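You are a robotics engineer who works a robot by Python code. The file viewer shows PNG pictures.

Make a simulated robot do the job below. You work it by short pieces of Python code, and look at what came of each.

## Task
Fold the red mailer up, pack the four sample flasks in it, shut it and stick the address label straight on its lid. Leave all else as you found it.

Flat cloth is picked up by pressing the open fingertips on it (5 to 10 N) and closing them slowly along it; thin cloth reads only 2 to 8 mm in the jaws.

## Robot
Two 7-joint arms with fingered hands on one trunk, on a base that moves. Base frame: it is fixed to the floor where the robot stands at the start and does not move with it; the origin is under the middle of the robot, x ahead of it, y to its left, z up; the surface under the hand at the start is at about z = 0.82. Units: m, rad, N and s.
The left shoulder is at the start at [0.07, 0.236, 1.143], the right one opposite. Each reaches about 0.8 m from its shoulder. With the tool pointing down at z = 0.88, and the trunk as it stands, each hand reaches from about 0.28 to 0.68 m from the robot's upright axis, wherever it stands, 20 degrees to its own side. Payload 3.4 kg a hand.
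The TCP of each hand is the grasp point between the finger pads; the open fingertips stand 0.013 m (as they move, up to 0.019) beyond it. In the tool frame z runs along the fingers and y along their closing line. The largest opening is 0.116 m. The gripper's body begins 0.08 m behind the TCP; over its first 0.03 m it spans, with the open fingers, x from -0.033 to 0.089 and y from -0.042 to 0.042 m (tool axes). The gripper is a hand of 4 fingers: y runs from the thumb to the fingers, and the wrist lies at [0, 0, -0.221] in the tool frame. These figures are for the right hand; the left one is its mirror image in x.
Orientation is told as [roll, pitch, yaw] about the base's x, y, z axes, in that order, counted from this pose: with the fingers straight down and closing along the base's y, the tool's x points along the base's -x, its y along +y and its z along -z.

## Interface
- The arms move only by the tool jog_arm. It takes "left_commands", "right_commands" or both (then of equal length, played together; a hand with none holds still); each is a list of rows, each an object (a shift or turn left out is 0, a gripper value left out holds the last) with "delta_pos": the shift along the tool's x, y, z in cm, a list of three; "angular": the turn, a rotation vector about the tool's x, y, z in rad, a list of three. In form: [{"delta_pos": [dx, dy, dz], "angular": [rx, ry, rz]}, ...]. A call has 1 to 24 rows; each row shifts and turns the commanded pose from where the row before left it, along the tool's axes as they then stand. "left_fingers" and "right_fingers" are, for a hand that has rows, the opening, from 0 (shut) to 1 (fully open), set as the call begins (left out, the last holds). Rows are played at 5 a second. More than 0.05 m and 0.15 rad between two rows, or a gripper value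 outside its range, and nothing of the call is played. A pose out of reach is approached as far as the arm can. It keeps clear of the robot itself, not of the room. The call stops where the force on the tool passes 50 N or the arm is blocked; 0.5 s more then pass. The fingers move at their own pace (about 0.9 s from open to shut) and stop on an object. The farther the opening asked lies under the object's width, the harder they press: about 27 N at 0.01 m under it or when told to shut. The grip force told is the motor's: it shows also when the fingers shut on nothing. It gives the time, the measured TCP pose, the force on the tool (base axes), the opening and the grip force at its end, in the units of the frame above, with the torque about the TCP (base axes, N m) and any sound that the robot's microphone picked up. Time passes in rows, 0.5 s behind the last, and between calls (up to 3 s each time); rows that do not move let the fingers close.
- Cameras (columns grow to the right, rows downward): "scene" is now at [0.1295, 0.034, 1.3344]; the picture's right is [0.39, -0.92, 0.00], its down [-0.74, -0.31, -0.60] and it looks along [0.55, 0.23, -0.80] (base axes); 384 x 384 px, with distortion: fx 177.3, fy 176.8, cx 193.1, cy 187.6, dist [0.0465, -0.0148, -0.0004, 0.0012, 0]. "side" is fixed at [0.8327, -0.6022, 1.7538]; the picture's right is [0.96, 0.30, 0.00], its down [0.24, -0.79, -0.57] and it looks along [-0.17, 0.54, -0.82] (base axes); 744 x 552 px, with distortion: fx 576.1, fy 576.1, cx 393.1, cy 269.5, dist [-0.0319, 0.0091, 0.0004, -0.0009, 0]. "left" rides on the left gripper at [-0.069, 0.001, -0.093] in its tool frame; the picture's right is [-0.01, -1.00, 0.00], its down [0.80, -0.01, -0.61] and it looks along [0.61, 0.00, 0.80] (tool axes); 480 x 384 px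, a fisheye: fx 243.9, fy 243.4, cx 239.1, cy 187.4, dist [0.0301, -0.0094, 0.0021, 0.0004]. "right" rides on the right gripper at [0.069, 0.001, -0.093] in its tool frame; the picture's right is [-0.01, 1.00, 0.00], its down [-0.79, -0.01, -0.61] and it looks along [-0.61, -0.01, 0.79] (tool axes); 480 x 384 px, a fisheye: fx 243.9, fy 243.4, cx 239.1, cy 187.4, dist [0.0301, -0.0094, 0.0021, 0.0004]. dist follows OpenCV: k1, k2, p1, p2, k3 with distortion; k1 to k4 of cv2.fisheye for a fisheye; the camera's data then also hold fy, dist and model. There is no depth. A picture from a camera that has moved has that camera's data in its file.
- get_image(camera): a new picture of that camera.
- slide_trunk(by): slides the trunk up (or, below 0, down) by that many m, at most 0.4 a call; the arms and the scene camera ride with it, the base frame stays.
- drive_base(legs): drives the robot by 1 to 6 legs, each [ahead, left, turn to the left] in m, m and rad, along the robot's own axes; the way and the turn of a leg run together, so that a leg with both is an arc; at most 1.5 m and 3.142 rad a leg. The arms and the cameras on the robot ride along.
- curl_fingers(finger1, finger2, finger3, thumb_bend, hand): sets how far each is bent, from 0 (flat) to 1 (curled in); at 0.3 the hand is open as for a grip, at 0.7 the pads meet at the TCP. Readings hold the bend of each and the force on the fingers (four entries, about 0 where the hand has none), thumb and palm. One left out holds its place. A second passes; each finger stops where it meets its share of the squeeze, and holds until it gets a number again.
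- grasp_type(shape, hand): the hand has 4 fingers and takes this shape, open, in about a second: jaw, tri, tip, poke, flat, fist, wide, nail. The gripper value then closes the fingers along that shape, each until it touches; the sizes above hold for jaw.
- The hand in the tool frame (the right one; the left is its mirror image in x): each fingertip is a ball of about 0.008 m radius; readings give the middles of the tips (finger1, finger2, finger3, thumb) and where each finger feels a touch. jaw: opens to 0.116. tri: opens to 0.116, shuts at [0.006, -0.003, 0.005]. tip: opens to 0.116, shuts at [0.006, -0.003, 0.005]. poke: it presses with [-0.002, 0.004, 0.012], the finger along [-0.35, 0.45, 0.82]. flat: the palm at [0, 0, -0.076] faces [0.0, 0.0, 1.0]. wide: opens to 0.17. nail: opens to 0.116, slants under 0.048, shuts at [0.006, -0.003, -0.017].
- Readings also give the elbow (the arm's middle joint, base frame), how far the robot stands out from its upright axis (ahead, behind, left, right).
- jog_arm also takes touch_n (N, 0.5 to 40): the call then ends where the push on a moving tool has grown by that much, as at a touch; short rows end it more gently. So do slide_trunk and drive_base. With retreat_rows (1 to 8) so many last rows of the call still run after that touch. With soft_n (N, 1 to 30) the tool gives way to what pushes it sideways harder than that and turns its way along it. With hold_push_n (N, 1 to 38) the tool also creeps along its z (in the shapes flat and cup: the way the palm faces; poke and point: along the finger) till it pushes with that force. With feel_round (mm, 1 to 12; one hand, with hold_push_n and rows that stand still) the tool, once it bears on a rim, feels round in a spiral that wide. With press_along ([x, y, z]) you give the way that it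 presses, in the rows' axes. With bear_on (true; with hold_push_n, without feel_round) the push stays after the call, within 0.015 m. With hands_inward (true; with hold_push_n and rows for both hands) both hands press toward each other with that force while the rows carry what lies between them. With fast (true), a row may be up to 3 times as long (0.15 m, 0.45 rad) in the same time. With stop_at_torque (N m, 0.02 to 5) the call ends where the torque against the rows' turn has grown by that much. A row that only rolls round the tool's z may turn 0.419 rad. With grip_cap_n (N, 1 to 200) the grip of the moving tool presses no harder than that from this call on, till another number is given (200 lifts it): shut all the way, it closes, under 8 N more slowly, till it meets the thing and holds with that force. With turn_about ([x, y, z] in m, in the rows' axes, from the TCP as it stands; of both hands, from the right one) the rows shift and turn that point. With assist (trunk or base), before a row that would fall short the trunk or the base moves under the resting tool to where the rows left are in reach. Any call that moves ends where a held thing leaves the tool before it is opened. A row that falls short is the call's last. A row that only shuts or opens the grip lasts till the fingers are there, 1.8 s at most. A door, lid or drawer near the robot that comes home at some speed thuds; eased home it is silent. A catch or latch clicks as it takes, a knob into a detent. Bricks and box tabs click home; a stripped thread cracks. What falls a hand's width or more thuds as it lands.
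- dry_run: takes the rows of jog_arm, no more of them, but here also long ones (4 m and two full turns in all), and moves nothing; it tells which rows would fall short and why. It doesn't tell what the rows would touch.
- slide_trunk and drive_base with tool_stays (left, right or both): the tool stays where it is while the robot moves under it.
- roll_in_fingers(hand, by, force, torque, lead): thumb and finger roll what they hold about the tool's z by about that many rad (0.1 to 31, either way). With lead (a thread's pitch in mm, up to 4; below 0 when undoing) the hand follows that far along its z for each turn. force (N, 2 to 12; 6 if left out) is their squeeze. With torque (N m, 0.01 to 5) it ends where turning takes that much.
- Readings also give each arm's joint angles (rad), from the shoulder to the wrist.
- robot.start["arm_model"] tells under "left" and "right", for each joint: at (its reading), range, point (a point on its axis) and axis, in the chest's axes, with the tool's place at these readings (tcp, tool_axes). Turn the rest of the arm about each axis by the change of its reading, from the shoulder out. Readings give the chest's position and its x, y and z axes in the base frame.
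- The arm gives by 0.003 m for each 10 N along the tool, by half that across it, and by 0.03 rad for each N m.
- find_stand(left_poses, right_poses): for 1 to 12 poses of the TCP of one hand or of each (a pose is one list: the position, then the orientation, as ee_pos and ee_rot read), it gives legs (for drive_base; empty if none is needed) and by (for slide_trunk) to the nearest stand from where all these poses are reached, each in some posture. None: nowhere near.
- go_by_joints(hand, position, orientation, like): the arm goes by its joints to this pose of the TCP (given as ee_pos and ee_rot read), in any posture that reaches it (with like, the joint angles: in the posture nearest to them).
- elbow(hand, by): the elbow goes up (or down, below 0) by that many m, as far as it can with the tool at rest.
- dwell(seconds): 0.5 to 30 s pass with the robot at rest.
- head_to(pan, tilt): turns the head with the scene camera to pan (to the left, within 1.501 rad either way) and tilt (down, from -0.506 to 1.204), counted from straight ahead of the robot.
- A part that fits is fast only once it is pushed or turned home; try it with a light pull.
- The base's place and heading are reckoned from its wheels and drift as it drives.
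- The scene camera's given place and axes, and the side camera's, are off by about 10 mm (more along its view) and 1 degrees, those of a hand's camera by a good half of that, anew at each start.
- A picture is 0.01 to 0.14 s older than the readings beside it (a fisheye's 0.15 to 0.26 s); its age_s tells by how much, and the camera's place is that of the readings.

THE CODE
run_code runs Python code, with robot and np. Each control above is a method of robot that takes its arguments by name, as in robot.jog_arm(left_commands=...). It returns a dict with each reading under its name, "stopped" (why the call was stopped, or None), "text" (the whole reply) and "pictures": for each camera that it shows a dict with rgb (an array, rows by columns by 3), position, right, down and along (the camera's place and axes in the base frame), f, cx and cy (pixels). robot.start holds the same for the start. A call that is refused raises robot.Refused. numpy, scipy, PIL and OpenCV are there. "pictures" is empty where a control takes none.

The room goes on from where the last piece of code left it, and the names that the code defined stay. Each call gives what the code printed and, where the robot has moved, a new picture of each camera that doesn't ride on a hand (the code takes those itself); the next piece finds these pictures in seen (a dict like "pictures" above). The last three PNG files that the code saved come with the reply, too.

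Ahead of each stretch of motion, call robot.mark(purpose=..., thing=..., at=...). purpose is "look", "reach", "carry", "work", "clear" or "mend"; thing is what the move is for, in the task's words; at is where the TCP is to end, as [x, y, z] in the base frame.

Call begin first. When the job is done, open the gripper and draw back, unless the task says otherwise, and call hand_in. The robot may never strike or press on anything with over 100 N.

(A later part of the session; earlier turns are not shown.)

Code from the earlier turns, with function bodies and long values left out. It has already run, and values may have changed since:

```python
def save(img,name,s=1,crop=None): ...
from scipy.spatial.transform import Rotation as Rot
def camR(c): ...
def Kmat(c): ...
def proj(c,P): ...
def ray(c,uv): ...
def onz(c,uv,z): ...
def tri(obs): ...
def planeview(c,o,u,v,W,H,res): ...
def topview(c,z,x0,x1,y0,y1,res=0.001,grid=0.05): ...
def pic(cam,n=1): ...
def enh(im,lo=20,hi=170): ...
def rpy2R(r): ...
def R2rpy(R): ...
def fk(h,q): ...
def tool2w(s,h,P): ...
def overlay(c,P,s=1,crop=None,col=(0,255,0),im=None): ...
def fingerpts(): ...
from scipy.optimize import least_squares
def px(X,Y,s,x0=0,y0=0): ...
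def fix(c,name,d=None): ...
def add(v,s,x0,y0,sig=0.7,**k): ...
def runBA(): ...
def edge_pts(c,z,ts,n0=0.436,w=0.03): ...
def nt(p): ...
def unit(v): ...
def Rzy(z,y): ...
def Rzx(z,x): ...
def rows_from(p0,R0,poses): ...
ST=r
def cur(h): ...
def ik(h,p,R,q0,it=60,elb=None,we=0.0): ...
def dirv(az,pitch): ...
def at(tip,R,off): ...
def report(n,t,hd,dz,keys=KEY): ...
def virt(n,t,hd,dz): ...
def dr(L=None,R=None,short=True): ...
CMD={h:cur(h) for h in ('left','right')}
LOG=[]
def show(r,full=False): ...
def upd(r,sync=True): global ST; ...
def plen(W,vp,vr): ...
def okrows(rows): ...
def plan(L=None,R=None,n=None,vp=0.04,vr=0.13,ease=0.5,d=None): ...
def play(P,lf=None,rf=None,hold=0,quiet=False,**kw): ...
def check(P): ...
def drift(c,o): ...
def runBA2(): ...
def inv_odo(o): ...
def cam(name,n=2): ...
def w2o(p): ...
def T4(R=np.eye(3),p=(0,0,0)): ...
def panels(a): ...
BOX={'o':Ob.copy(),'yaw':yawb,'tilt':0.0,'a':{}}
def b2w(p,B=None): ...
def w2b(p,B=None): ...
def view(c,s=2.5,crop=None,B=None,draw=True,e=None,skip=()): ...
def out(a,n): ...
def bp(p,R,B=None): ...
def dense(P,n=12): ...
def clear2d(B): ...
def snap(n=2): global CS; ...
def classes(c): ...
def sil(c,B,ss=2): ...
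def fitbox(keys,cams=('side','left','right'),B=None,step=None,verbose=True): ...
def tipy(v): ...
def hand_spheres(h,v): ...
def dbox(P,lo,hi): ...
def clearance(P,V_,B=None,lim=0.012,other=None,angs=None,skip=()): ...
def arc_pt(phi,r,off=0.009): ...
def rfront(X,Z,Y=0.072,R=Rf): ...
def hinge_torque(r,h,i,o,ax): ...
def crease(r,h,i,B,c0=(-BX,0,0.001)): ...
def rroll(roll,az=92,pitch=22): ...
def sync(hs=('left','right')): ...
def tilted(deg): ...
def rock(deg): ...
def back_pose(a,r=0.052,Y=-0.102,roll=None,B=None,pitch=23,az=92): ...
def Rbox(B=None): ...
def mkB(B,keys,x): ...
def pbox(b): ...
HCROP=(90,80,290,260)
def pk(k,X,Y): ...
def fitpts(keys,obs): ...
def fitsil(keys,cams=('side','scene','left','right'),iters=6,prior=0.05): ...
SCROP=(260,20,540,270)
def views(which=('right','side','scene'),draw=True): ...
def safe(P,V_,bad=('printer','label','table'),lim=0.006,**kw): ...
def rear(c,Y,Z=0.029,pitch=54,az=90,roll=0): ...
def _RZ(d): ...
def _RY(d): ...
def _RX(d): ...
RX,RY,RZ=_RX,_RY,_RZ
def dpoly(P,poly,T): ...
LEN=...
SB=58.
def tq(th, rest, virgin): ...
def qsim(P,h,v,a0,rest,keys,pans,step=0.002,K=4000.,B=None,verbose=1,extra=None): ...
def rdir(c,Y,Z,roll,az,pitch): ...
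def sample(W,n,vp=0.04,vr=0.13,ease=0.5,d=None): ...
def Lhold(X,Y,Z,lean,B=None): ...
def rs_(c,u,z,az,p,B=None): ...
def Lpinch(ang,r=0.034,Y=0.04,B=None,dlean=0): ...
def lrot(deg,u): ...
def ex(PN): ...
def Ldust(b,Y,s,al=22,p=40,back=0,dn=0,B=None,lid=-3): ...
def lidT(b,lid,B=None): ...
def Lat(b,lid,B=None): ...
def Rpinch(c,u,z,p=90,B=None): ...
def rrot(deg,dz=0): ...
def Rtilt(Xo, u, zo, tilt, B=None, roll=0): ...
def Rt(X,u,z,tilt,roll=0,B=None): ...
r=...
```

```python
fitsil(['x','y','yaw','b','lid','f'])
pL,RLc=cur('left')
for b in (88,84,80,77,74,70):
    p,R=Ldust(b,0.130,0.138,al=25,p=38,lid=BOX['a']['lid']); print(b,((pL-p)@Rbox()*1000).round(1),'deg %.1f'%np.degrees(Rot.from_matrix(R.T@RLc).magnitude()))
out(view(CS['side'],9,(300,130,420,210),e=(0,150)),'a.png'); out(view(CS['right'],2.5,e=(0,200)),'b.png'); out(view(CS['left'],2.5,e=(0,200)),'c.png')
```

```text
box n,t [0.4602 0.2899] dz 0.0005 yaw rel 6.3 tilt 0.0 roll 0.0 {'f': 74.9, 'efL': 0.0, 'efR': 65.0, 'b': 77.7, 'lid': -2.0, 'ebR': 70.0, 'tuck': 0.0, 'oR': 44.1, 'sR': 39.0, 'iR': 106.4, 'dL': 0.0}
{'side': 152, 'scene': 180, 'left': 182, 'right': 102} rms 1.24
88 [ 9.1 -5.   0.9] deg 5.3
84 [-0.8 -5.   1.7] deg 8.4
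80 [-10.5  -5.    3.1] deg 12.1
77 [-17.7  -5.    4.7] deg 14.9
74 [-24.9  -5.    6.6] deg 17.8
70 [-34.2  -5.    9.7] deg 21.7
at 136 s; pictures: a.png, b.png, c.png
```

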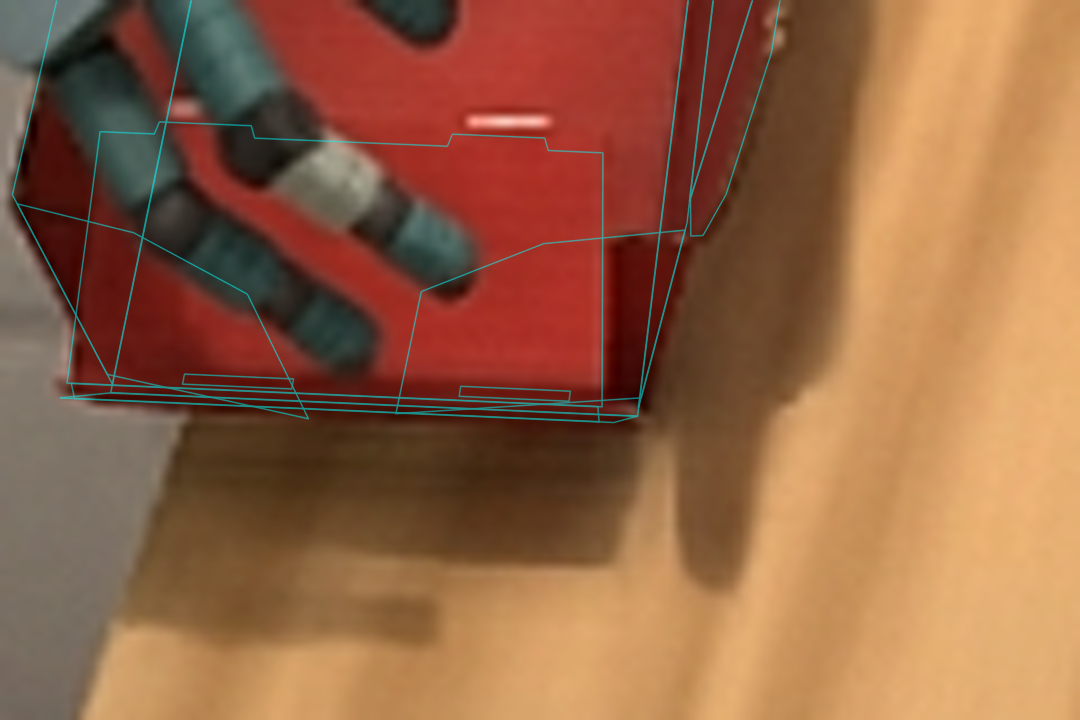

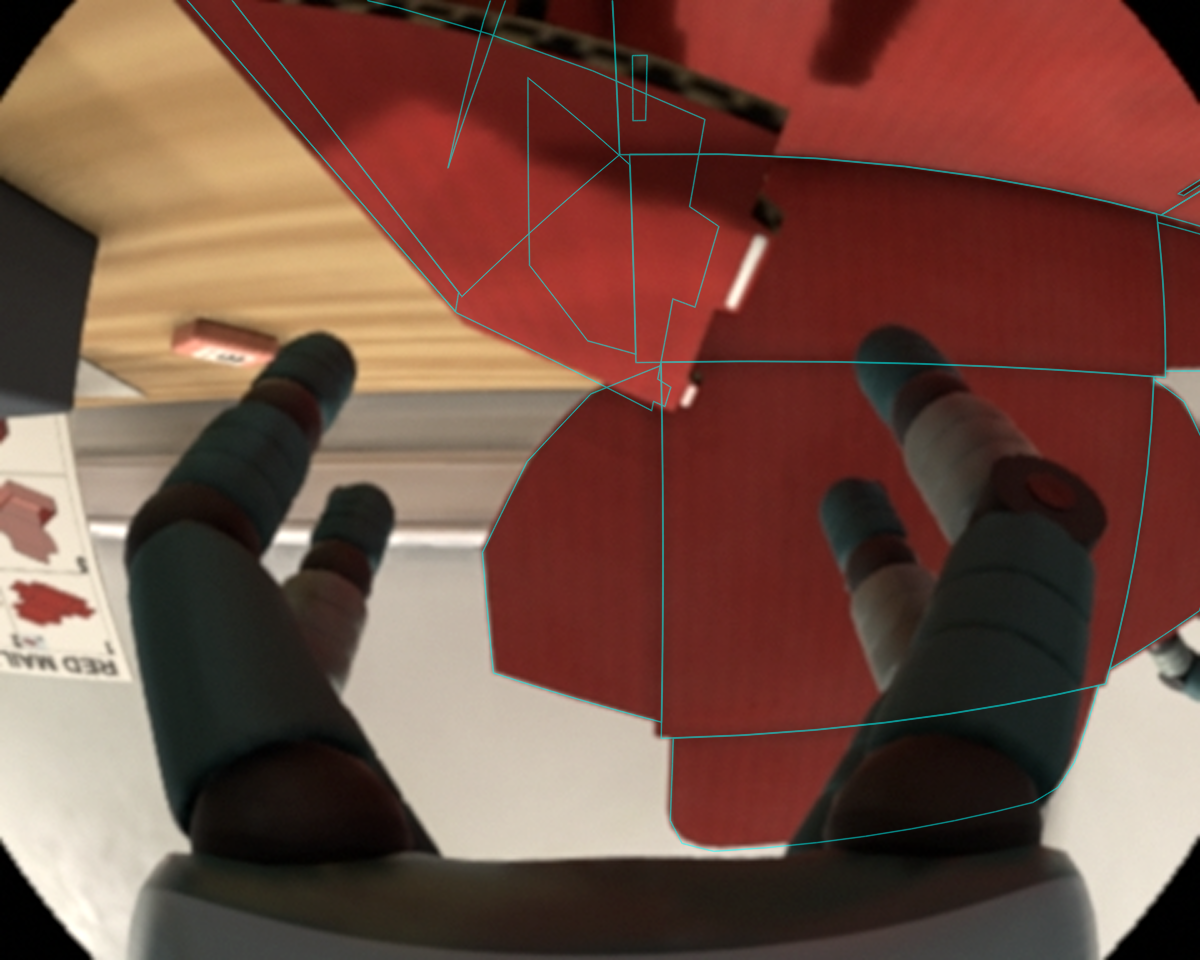

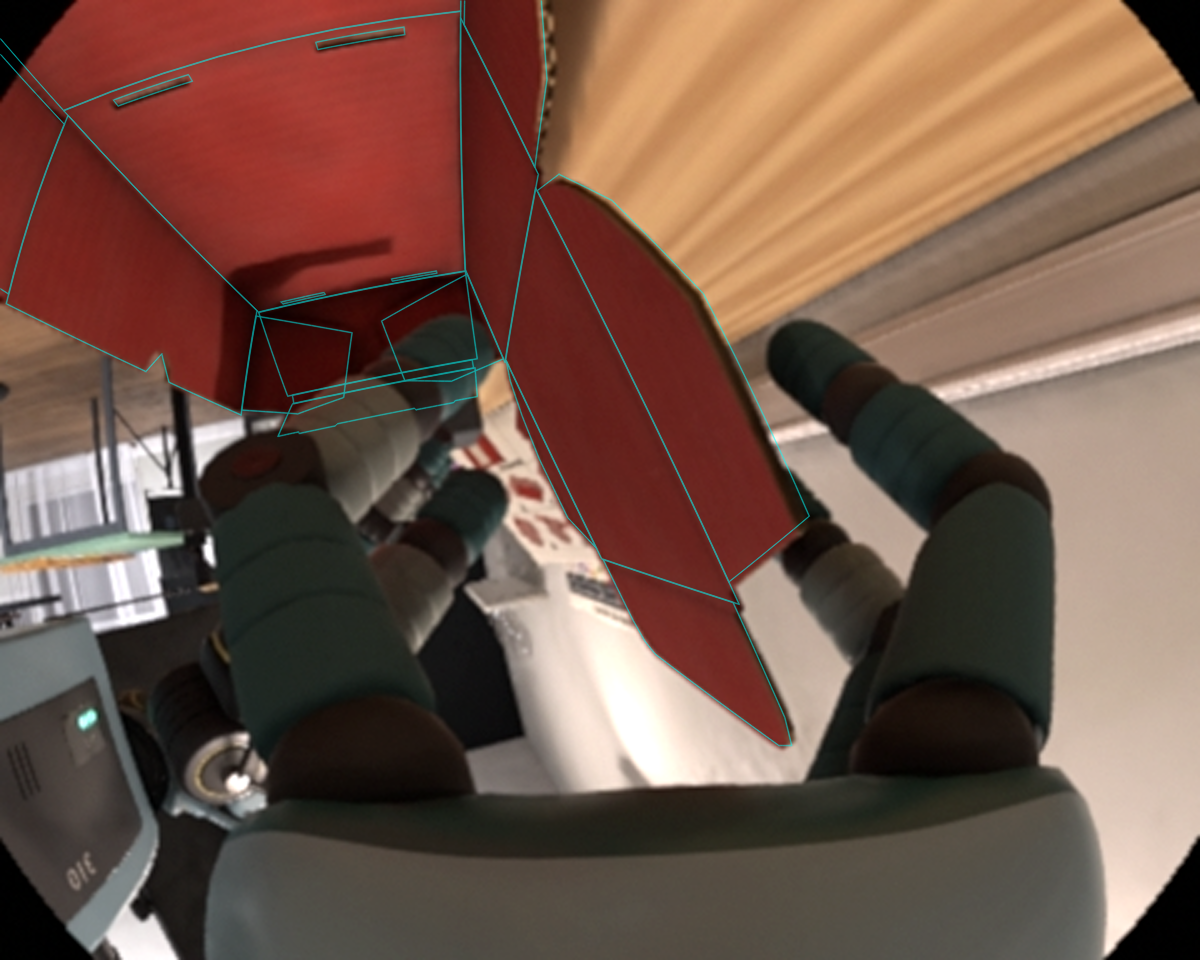

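```python
def flatpt(key,xy,a):
    P,T=panels(a)[key]; P0,T0=panels({k:0 for k in a})[key]
    return (T@np.linalg.inv(T0)@np.array([xy[0],xy[1],P0[0,2],1]))[:3]
def px(uv,s,o=(0,0)): return (np.array(uv,float)+0.5)/s-0.5+np.array(o)
obs=[('right','iR',(-0.046,-0.2414),px((762,238),2.5)),('right','iR',(-0.024,-0.2414),px((731,308),2.5)),('right','iR',(0.024,-0.2414),px((692,385),2.5)),('right','iR',(0.046,-0.2414),px((686,405),2.5)),
('right','iR',(-0.06,-0.2384),px((783,122),2.5)),('right','oR',(0.066,-0.1711),px((461,318),2.5)),
('side','iR',(0.024,-0.2414),px((468,121),9,(300,130))),('side','iR',(0.046,-0.2414),px((551,121),9,(300,130))),('side','oR',(0.066,-0.1711),px((648,405),9,(300,130))),('side','oR',(-0.066,-0.1711),px((60,386),9,(300,130)))]
def resf(x):
    a=dict(BOX['a'],oR=x[0],sR=x[1],iR=x[2]); o=[]
    for c,k,xy,uv in obs: o+=list((proj(CS[c],b2w(flatpt(k,xy,a)))-uv)*(1 if c=='side' else 0.3))
    return np.r_[o,(x[1]-x[2]*0.45)*0.03]
f=least_squares(resf,[44,45,106]); print(f.x.round(1),f.fun.round(1))
print(LEN,SB)
```

```text
[ 47.3  46.4 105.4] [ 1.2 -0.9  0.3  0.1  0.3  0.4 -0.1  0.3 -1.1  0.5  1.1 -1.7 -1.5 -0.3
 -0.5  0.2 -3.8  0.2 -0.  -0.4 -0. ]
{'f': 0.207, 'b': 0.207, 'lid': 0.192, 'tuck': 0.184, 'efL': 0.0585, 'efR': 0.0585, 'ebL': 0.0585, 'ebR': 0.0585, 'oL': 0.132, 'oR': 0.132, 'sL': 0.127, 'sR': 0.127, 'jL': 0.127, 'jR': 0.127, 'dL': 0.12, 'dR': 0.12} 58.0
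at 136 s; pictures: none, as the robot has not moved
```

```python
BOX['a'].update(oR=47.3,sR=46.4,iR=105.4)
RDN=rroll(0,90,89.99)
def Rk(X,u,z,roll,v,tilt=48,B=None,tw=0,side='R'):
    R=RX(roll)@RY(-tilt)@RDN@RZ(tw); p,R=at([X,-u,z],R,[0.019,-tipy(v),0.005])
    if side=='L':
        M=np.diag([1,-1,1.]); p=M@p; R=M@R@np.diag([-1,1,1.])
    return bp(p,R,B)
XK=-0.008
wA=[Rk(XK,0.182,0.078,28,0.82)]
wB=[Rk(XK,0.174,0.058,50,0.3),Rk(XK,0.162,0.035,62,0.3)]
wC=[Rk(XK,0.152,0.032,62,0.3),Rk(XK,0.140,0.0407,56,0.3),Rk(XK,0.1254,0.0495,40,0.3)]
wD=[Rk(XK,0.1158,0.054,33,0.12),Rk(XK,0.1158,0.050,15,0.12),Rk(XK,0.1158,0.048,0,0.12)]
P=plan(R=wA+wB+wC+wD,vp=0.012,vr=0.10); check(P)
P=plan(R=wA); safe(P,{'left':0.45,'right':0.82})
sv=CMD['right']; CMD['right']=wA[0]; P=plan(R=wB,vp=0.008); safe(P,{'left':0.45,'right':[0.82,0.6,0.4,0.3]})
CMD['right']=wB[-1]; PC=plan(R=wC,vp=0.006,vr=0.06); CMD['right']=wC[-1]; PD=plan(R=wD,vp=0.006,vr=0.07); CMD['right']=sv
allp=PC['right']+PD['right']; vs=[0.3]*len(PC['right'])+[0.12]*len(PD['right'])
log,rest=qsim(allp,'right',vs,dict(BOX['a'],jR=59,b=88),dict(oR=47,sR=46,jR=59),['oR','sR','jR'],['oR','sR','iR'])
safe({'right':allp},{'left':0,'right':vs},angs=[dict(l,b=88,lid=2,efR=88,ebR=88) for l in log],skip=('oR','sR','iR'),show=0.012)
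```

```text
23 rows: every row is in reach
{'hands': (0.1548, 0, 'f+otip', 'f+omid')}
{'hands': (0.1886, 0, 'f+otip', 'f+ctip')}
0 {'oR': 47, 'sR': 46, 'jR': 59} {}
1 {'oR': 47, 'sR': 46, 'jR': 59} {}
2 {'oR': 47, 'sR': 47, 'jR': 60} {}
3 {'oR': 53, 'sR': 46, 'jR': 59} {'oR:f-ctip': 0.2}
4 {'oR': 60, 'sR': 46, 'jR': 59} {'oR:f-ctip': 0.5}
5 {'oR': 65, 'sR': 46, 'jR': 59} {'oR:f-ctip': 0.7}
6 {'oR': 69, 'sR': 46, 'jR': 59} {'oR:f-ctip': 0.9}
7 {'oR': 73, 'sR': 46, 'jR': 59} {'oR:f-ctip': 1.0}
8 {'oR': 76, 'sR': 46, 'jR': 59} {'oR:f-ctip': 1.2}
9 {'oR': 78, 'sR': 46, 'jR': 59} {'oR:f-ctip': 1.2}
10 {'oR': 88, 'sR': 53, 'jR': 64} {'oR:f-ctip': 2.0, 'iR:f+ctip': 1.2}
11 {'oR': 89, 'sR': 57, 'jR': 68} {'oR:f-ctip': 2.6, 'iR:f+ctip': 2.0}
12 {'oR': 89, 'sR': 61, 'jR': 72} {'oR:f-ctip': 3.2, 'iR:f+ctip': 2.5}
13 {'oR': 89, 'sR': 65, 'jR': 75} {'oR:f-ctip': 3.6, 'iR:f+ctip': 2.7}
14 {'oR': 89, 'sR': 67, 'jR': 78} {'oR:f-ctip': 3.7, 'iR:f+ctip': 2.7}
15 {'oR': 89, 'sR': 69, 'jR': 81} {'oR:f-ctip': 3.7, 'iR:f+ctip': 2.6}
16 {'oR': 89, 'sR': 71, 'jR': 83} {'oR:f-ctip': 3.7, 'iR:f+ctip': 2.4}
17 {'oR': 89, 'sR': 72, 'jR': 84} {'oR:f-ctip': 3.6, 'iR:f+ctip': 2.3}
18 {'oR': 89, 'sR': 73, 'jR': 85} {'oR:f-ctip': 3.5, 'iR:f+ctip': 2.3}
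19 {'oR': 89, 'sR': 74, 'jR': 86} {'oR:f-ctip': 3.5, 'iR:f+ctip': 2.2}
rest {'oR': 47, 'sR': 46, 'jR': 59}
{'hands': (0.1729, 19, 'f+omid', 'f+omid'), 'r table:f-cmid': (0.0113, 1), 'r efR:f-ctip': (0.0023, 18), 'r efR:f+ctip': (0.0106, 12), 'r efR:f-cmid': (0.0067, 19), 'r ebR:f-ctip': (0.0071, 17)}
at 136 s; pictures: scene, side
```

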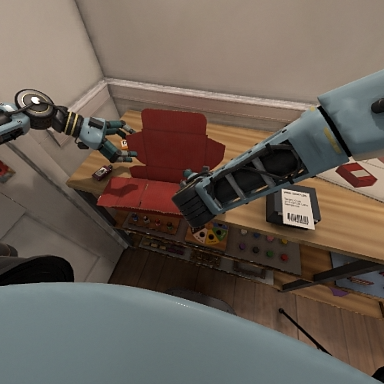

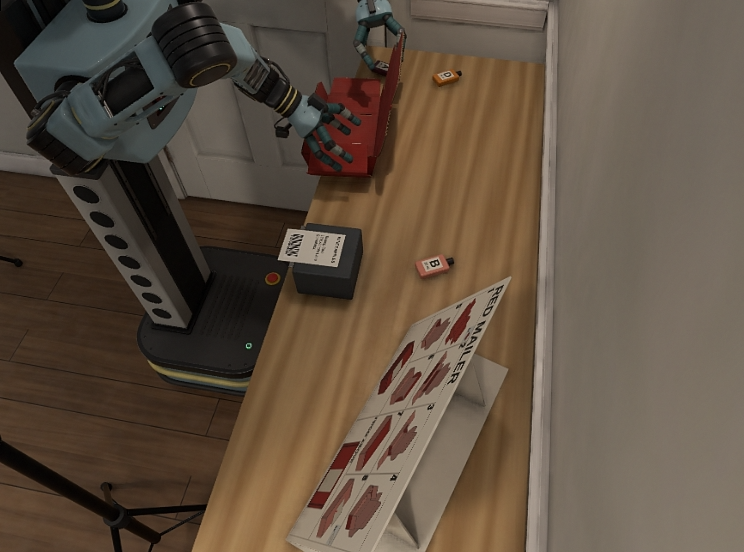

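```python
XK=-0.002
lid0=BOX['a']['lid']
wA=[Rk(XK,0.182,0.078,28,0.82)]
tgt=Ldust(74,0.130,0.138,al=25,p=38,lid=lid0)
robot.mark(purpose='reach',thing='red mailer (dust flap, to hold the back wall)',at=list(map(float,tgt[0])))
P=plan(L=[tgt],R=wA,n=5,ease=0.3)
r=play(P,lf=0.0,hold=1,grip_cap_n=7)
print(r['left_fingertips'],r['left_finger forces'])
```

```text
t: 137.5
left_ee_pos: [0.4936, 0.4996, 0.9594]
left_ee_rot: [0.12, 0.803, 2.141]
left_wrist_force: [0.4, 0.0, 0.4]
left_finger_gap: 0.0054
left_grasp_force: 0.1
left_finger forces: [0.0, 0.0, 0.2, 0.1, 0.0, 0.0]
left_joint angles: [0.859, 1.314, -0.812, 1.576, -1.0, 1.281, 0.497]
left_elbow: [0.1249, 0.6357, 1.1014]
right_ee_pos: [0.4611, 0.206, 0.942]
right_ee_rot: [0.668, -0.719, -0.249]
right_wrist_force: [0.4, -0.3, 0.4]
right_finger_gap: 0.0946
right_grasp_force: 0.0
right_finger forces: [0.0, 0.0, 0.0, 0.1, 0.1, 0.0]
right_joint angles: [2.143, 0.271, -2.264, 2.351, 0.476, -1.011, 1.166]
right_elbow: [0.3763, -0.1231, 1.2717]
left joints allow a turn about the tool's z of: [3.491, -2.443]
right joints allow a turn about the tool's z of: [3.84, -1.745]
left off plan mm [-0.8  2.1  1.3] deg 0.2
right off plan mm [ 0.  -1.5  0.7] deg 0.3
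[[-0.0187, 0.0122, 0.0052], [0.019, 0.012, 0.004], [0.0187, -0.0106, 0.0044], [-0.019, -0.0096, 0.0049]] [0.0, 0.0, 0.2, 0.1, 0.0, 0.0]
at 138 s; pictures: scene, side
```

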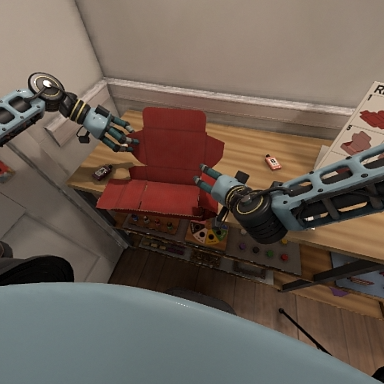

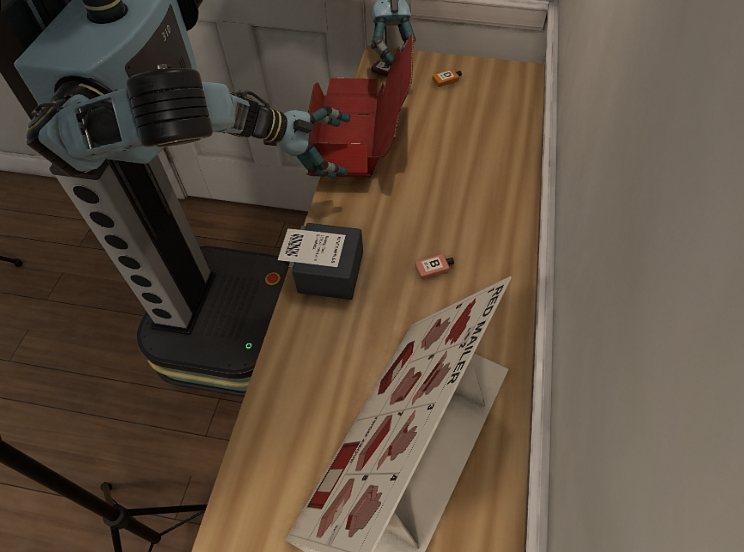

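```python
snap(); BOX['a']['b']=74
fitsil(['x','y','yaw','b','lid','f'])
out(view(CS['scene'],6,HCROP,e=(0,200)),'a.png'); out(view(CS['right'],2,e=(0,200)),'b.png'); out(view(CS['left'],2,e=(0,200)),'c.png')
```

```text
box n,t [0.4586 0.2874] dz 0.0005 yaw rel 8.3 tilt 0.0 roll 0.0 {'f': 72.8, 'efL': 0.0, 'efR': 65.0, 'b': 73.0, 'lid': -2.5, 'ebR': 70.0, 'tuck': 0.0, 'oR': 47.3, 'sR': 46.4, 'iR': 105.4, 'dL': 0.0}
{'side': 188, 'scene': 181, 'left': 172, 'right': 170} rms 1.38
at 138 s; pictures: a.png, b.png, c.png
```

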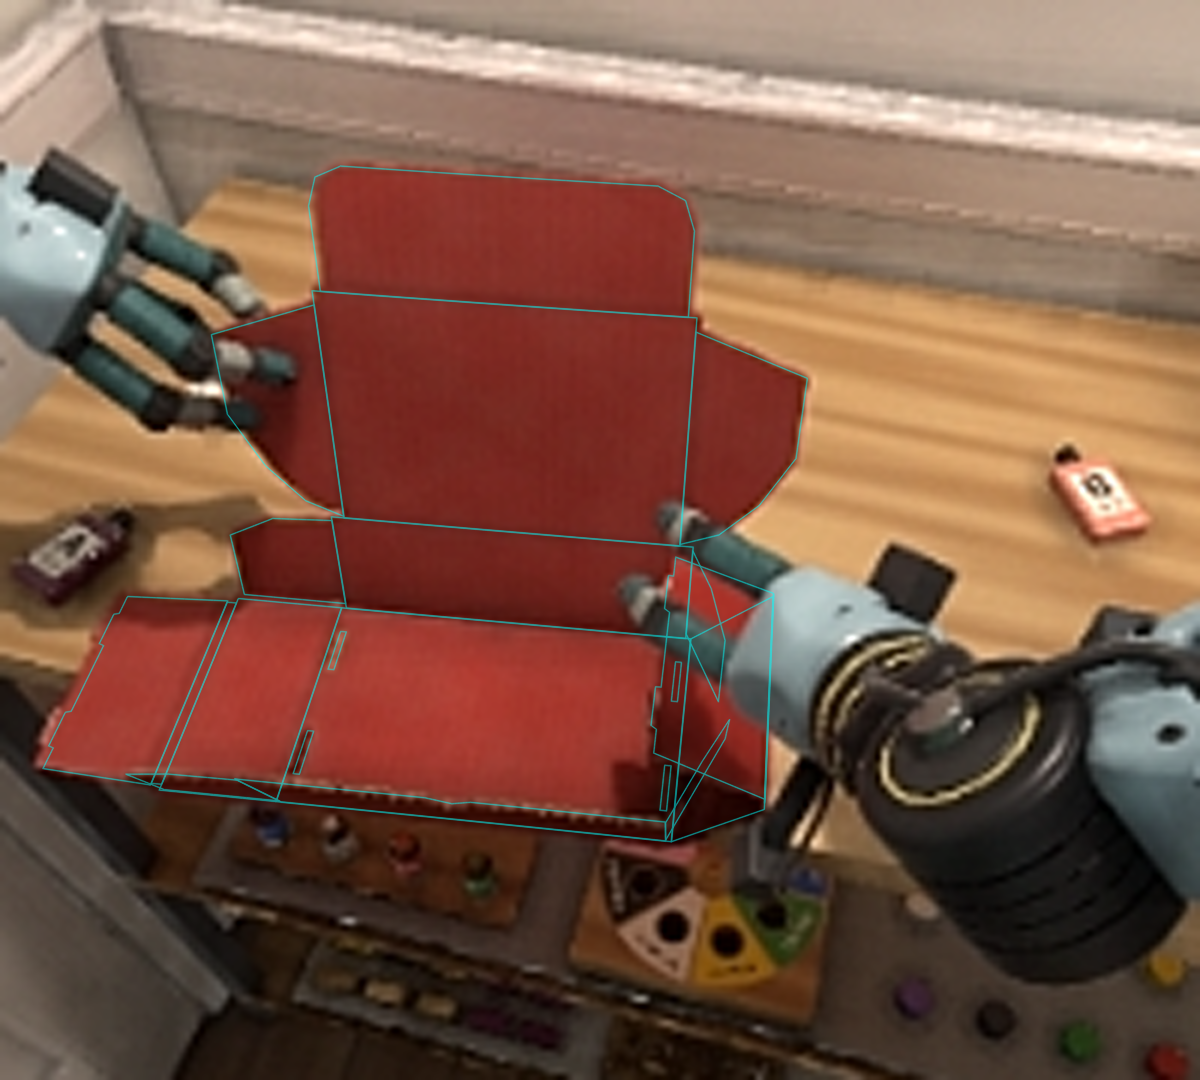

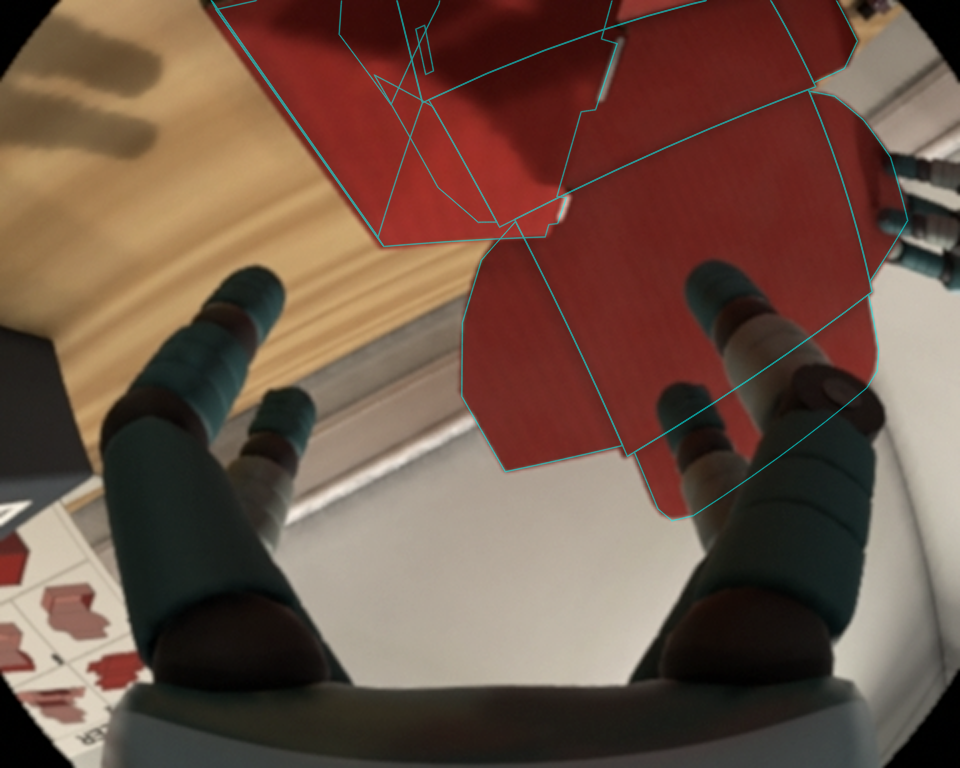

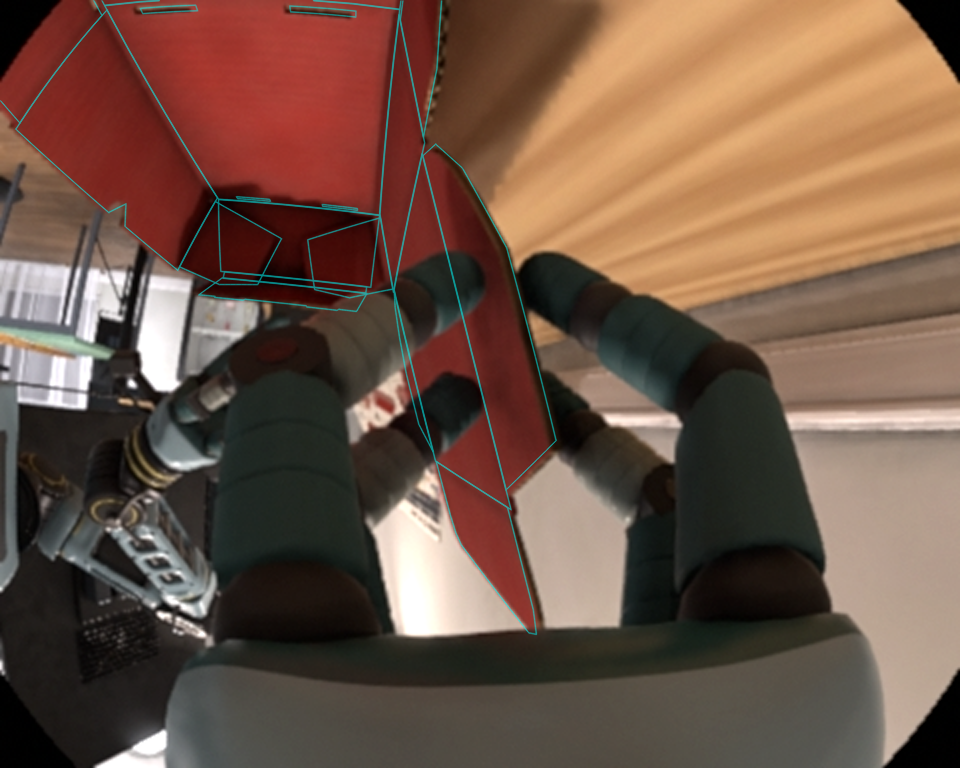

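```python
BOX['a']['f']=75
b0,l0=BOX['a']['b'],BOX['a']['lid']
H0=np.linalg.inv(lidT(b0,l0))@T4(CMD['left'][1],CMD['left'][0])
wB=[Rk(XK,0.174,0.058,50,0.3),Rk(XK,0.163,0.036,62,0.3)]
Lw=[Lat(b0+(89-b0)*u,l0+(3-l0)*u) for u in(0.33,0.66,1)]
P=plan(L=Lw,R=wB,n=7,ease=0.4); ok=check(P)
robot.mark(purpose='work',thing='red mailer (back wall upright)',at=list(map(float,Lw[-1][0])))
if ok:
    r=play(P,lf=0.0,rf=0.3,hold=1,grip_cap_n=16)
    print(r['left_fingertips'])
    snap(); BOX['a'].update(b=89,lid=3); fitsil(['x','y','yaw','b','lid','f'])
    out(view(CS['side'],5,SCROP,e=(0,150)),'a.png'); out(view(CS['right'],2,e=(0,200)),'b.png'); out(view(CS['left'],2,e=(0,120)),'c.png')
```

```text
7 rows: every row is in reach
t: 139.8
left_ee_pos: [0.4483, 0.4883, 0.966]
left_ee_rot: [-0.425, 0.845, 1.742]
left_wrist_force: [-0.4, -0.9, -0.4]
left_finger_gap: 0.0003
left_grasp_force: 16.3
left_finger forces: [16.8, 14.2, 15.7, 0.0, 14.9, 0.0]
left_touch: [[-0.0196, 0.004, 0.0067], [0.0188, 0.0015, 0.0045], [0.0191, -0.0037, 0.0024], [-0.0183, -0.0004, 0.0032]]
left_joint angles: [0.696, 1.761, -0.918, 2.004, -0.656, 0.73, 0.033]
left_elbow: [0.0373, 0.6359, 1.1765]
right_ee_pos: [0.4706, 0.1825, 0.8888]
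right_ee_rot: [1.226, -0.357, -0.511]
right_wrist_force: [0.8, 0.0, 0.4]
right_finger_gap: 0.0358
right_grasp_force: 0.1
right_finger forces: [0.1, 0.0, 0.0, 0.0, 0.0, 0.0]
right_joint angles: [1.447, 0.826, -2.152, 2.258, -0.538, -0.721, 1.499]
right_elbow: [0.3551, -0.2571, 1.0982]
left joints allow a turn about the tool's z of: [3.142, -4.189]
right joints allow a turn about the tool's z of: [4.189, -4.887]
left off plan mm [-1.1  3.   0.1] deg 0.3
right off plan mm [-0.6  0.7  0.4] deg 0.2
[[-0.0186, 0.0083, 0.0041], [0.0192, 0.0065, 0.0037], [0.0196, -0.0068, 0.0058], [-0.0186, -0.0046, 0.0035]]
box n,t [0.4636 0.288 ] dz 0.0005 yaw rel 9.6 tilt 0.0 roll 0.0 {'f': 74.5, 'efL': 0.0, 'efR': 65.0, 'b': 86.8, 'lid': 5.8, 'ebR': 70.0, 'tuck': 0.0, 'oR': 47.3, 'sR': 46.4, 'iR': 105.4, 'dL': 0.0}
{'side': 208, 'scene': 211, 'left': 108, 'right': 83} rms 1.30
at 140 s; pictures: scene, side, a.png, b.png, c.png
```

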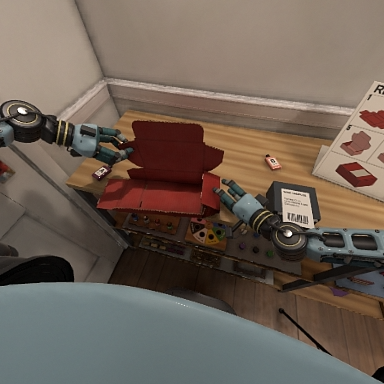

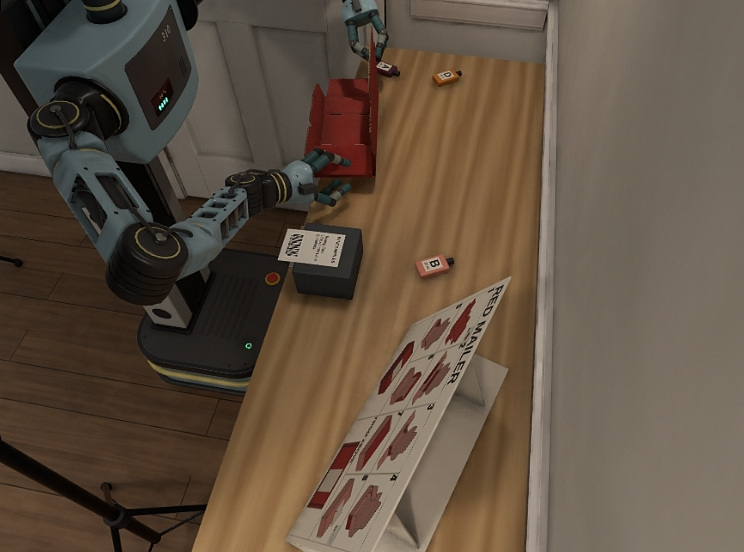

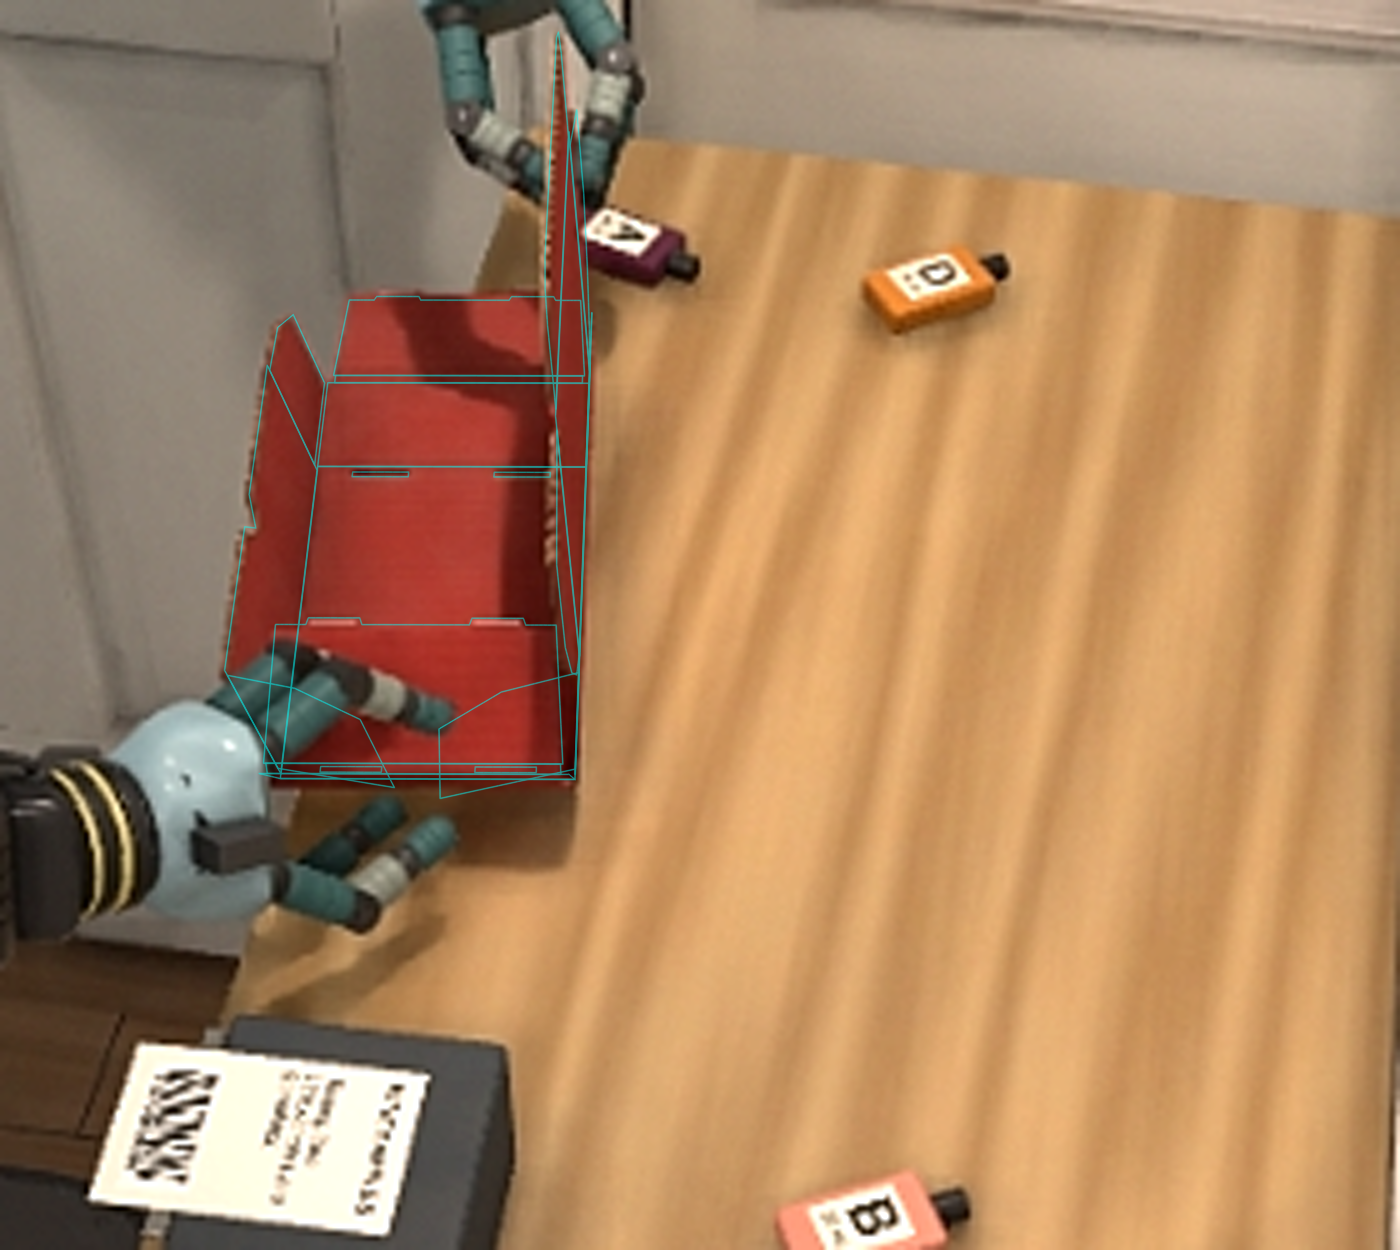

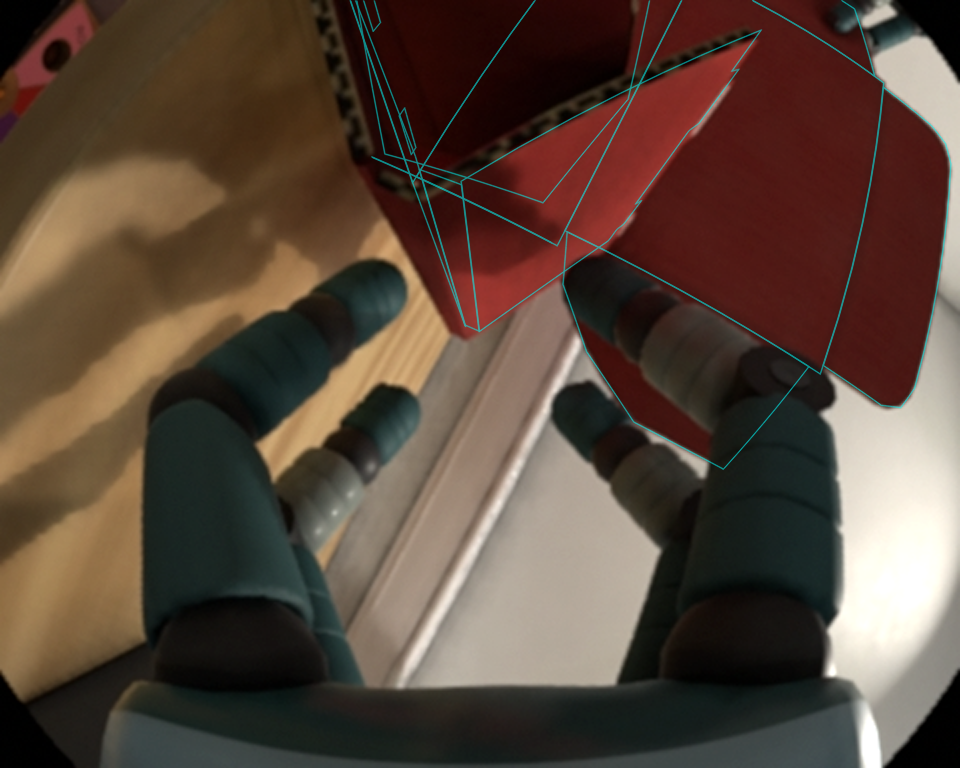

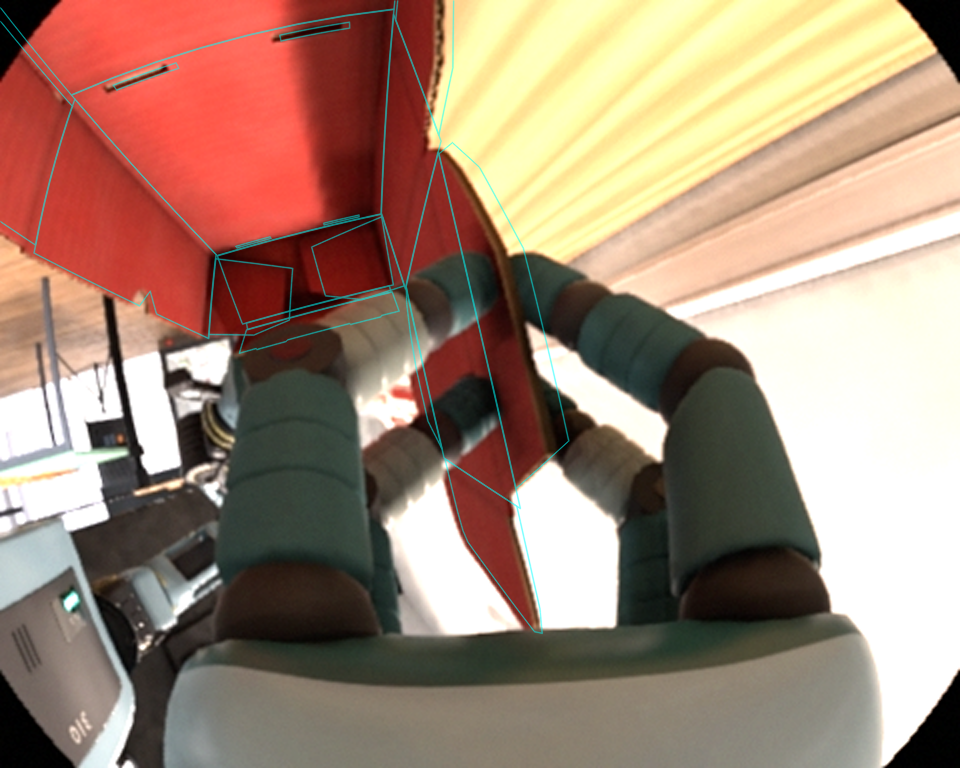

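```python
wC=[Rk(XK,0.153,0.032,62,0.3),Rk(XK,0.140,0.0407,56,0.3),Rk(XK,0.1254,0.0495,40,0.3)]
P=plan(R=wC,n=7,ease=0.3); ok=check(P)
robot.mark(purpose='work',thing='red mailer (right side wall)',at=list(map(float,wC[-1][0])))
if ok:
    r=play(P,hold=1)
    snap(); BOX['a'].update(oR=79,efR=80,ebR=80); fitsil(['x','y','yaw','b','lid','f'])
    out(view(CS['side'],5,SCROP,e=(0,150)),'a.png'); out(view(CS['right'],2,e=(0,150)),'b.png'); out(view(CS['left'],5,(80,80,240,200),e=(0,80),draw=False),'c.png')
```

```text
7 rows: every row is in reach
t: 141.7
left_ee_pos: [0.4484, 0.4886, 0.9657]
left_ee_rot: [-0.425, 0.846, 1.739]
left_wrist_force: [0.3, 1.3, 1.3]
left_finger_gap: 0.0003
left_grasp_force: 15.9
left_finger forces: [15.8, 14.8, 15.4, 0.0, 15.5, 0.0]
left_touch: [[-0.0198, 0.0021, 0.0056], [0.0176, 0.0008, 0.0045], [0.0186, -0.003, 0.0026], [-0.0186, -0.0018, 0.0025]]
left_joint angles: [0.698, 1.763, -0.918, 2.004, -0.654, 0.73, 0.031]
left_elbow: [0.038, 0.6425, 1.1744]
right_ee_pos: [0.4653, 0.23, 0.9016]
right_ee_rot: [0.895, -0.606, -0.33]
right_wrist_force: [1.4, -1.5, -0.4]
right_finger_gap: 0.035
right_grasp_force: 0.2
right_finger forces: [0.2, 0.0, 0.0, 0.0, 1.8, 0.1]
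right_touch: [-, -, -, [0.0206, -0.02, 0.0075]]
right_joint angles: [1.751, 0.445, -2.187, 2.25, 0.101, -0.956, 1.133]
right_elbow: [0.397, -0.163, 1.1703]
right joints allow a turn about the tool's z of: [3.84, -4.887]
right off plan mm [-0.3 -1.4  0.6] deg 0.1
box n,t [0.4647 0.2908] dz 0.0005 yaw rel 8.6 tilt 0.0 roll 0.0 {'f': 70.4, 'efL': 0.0, 'efR': 80.0, 'b': 89.8, 'lid': 3.2, 'ebR': 80.0, 'tuck': 0.0, 'oR': 79.0, 'sR': 46.4, 'iR': 105.4, 'dL': 0.0}
{'side': 179, 'scene': 192, 'left': 103, 'right': 97} rms 1.32
at 142 s; pictures: scene, side, a.png, b.png, c.png
```

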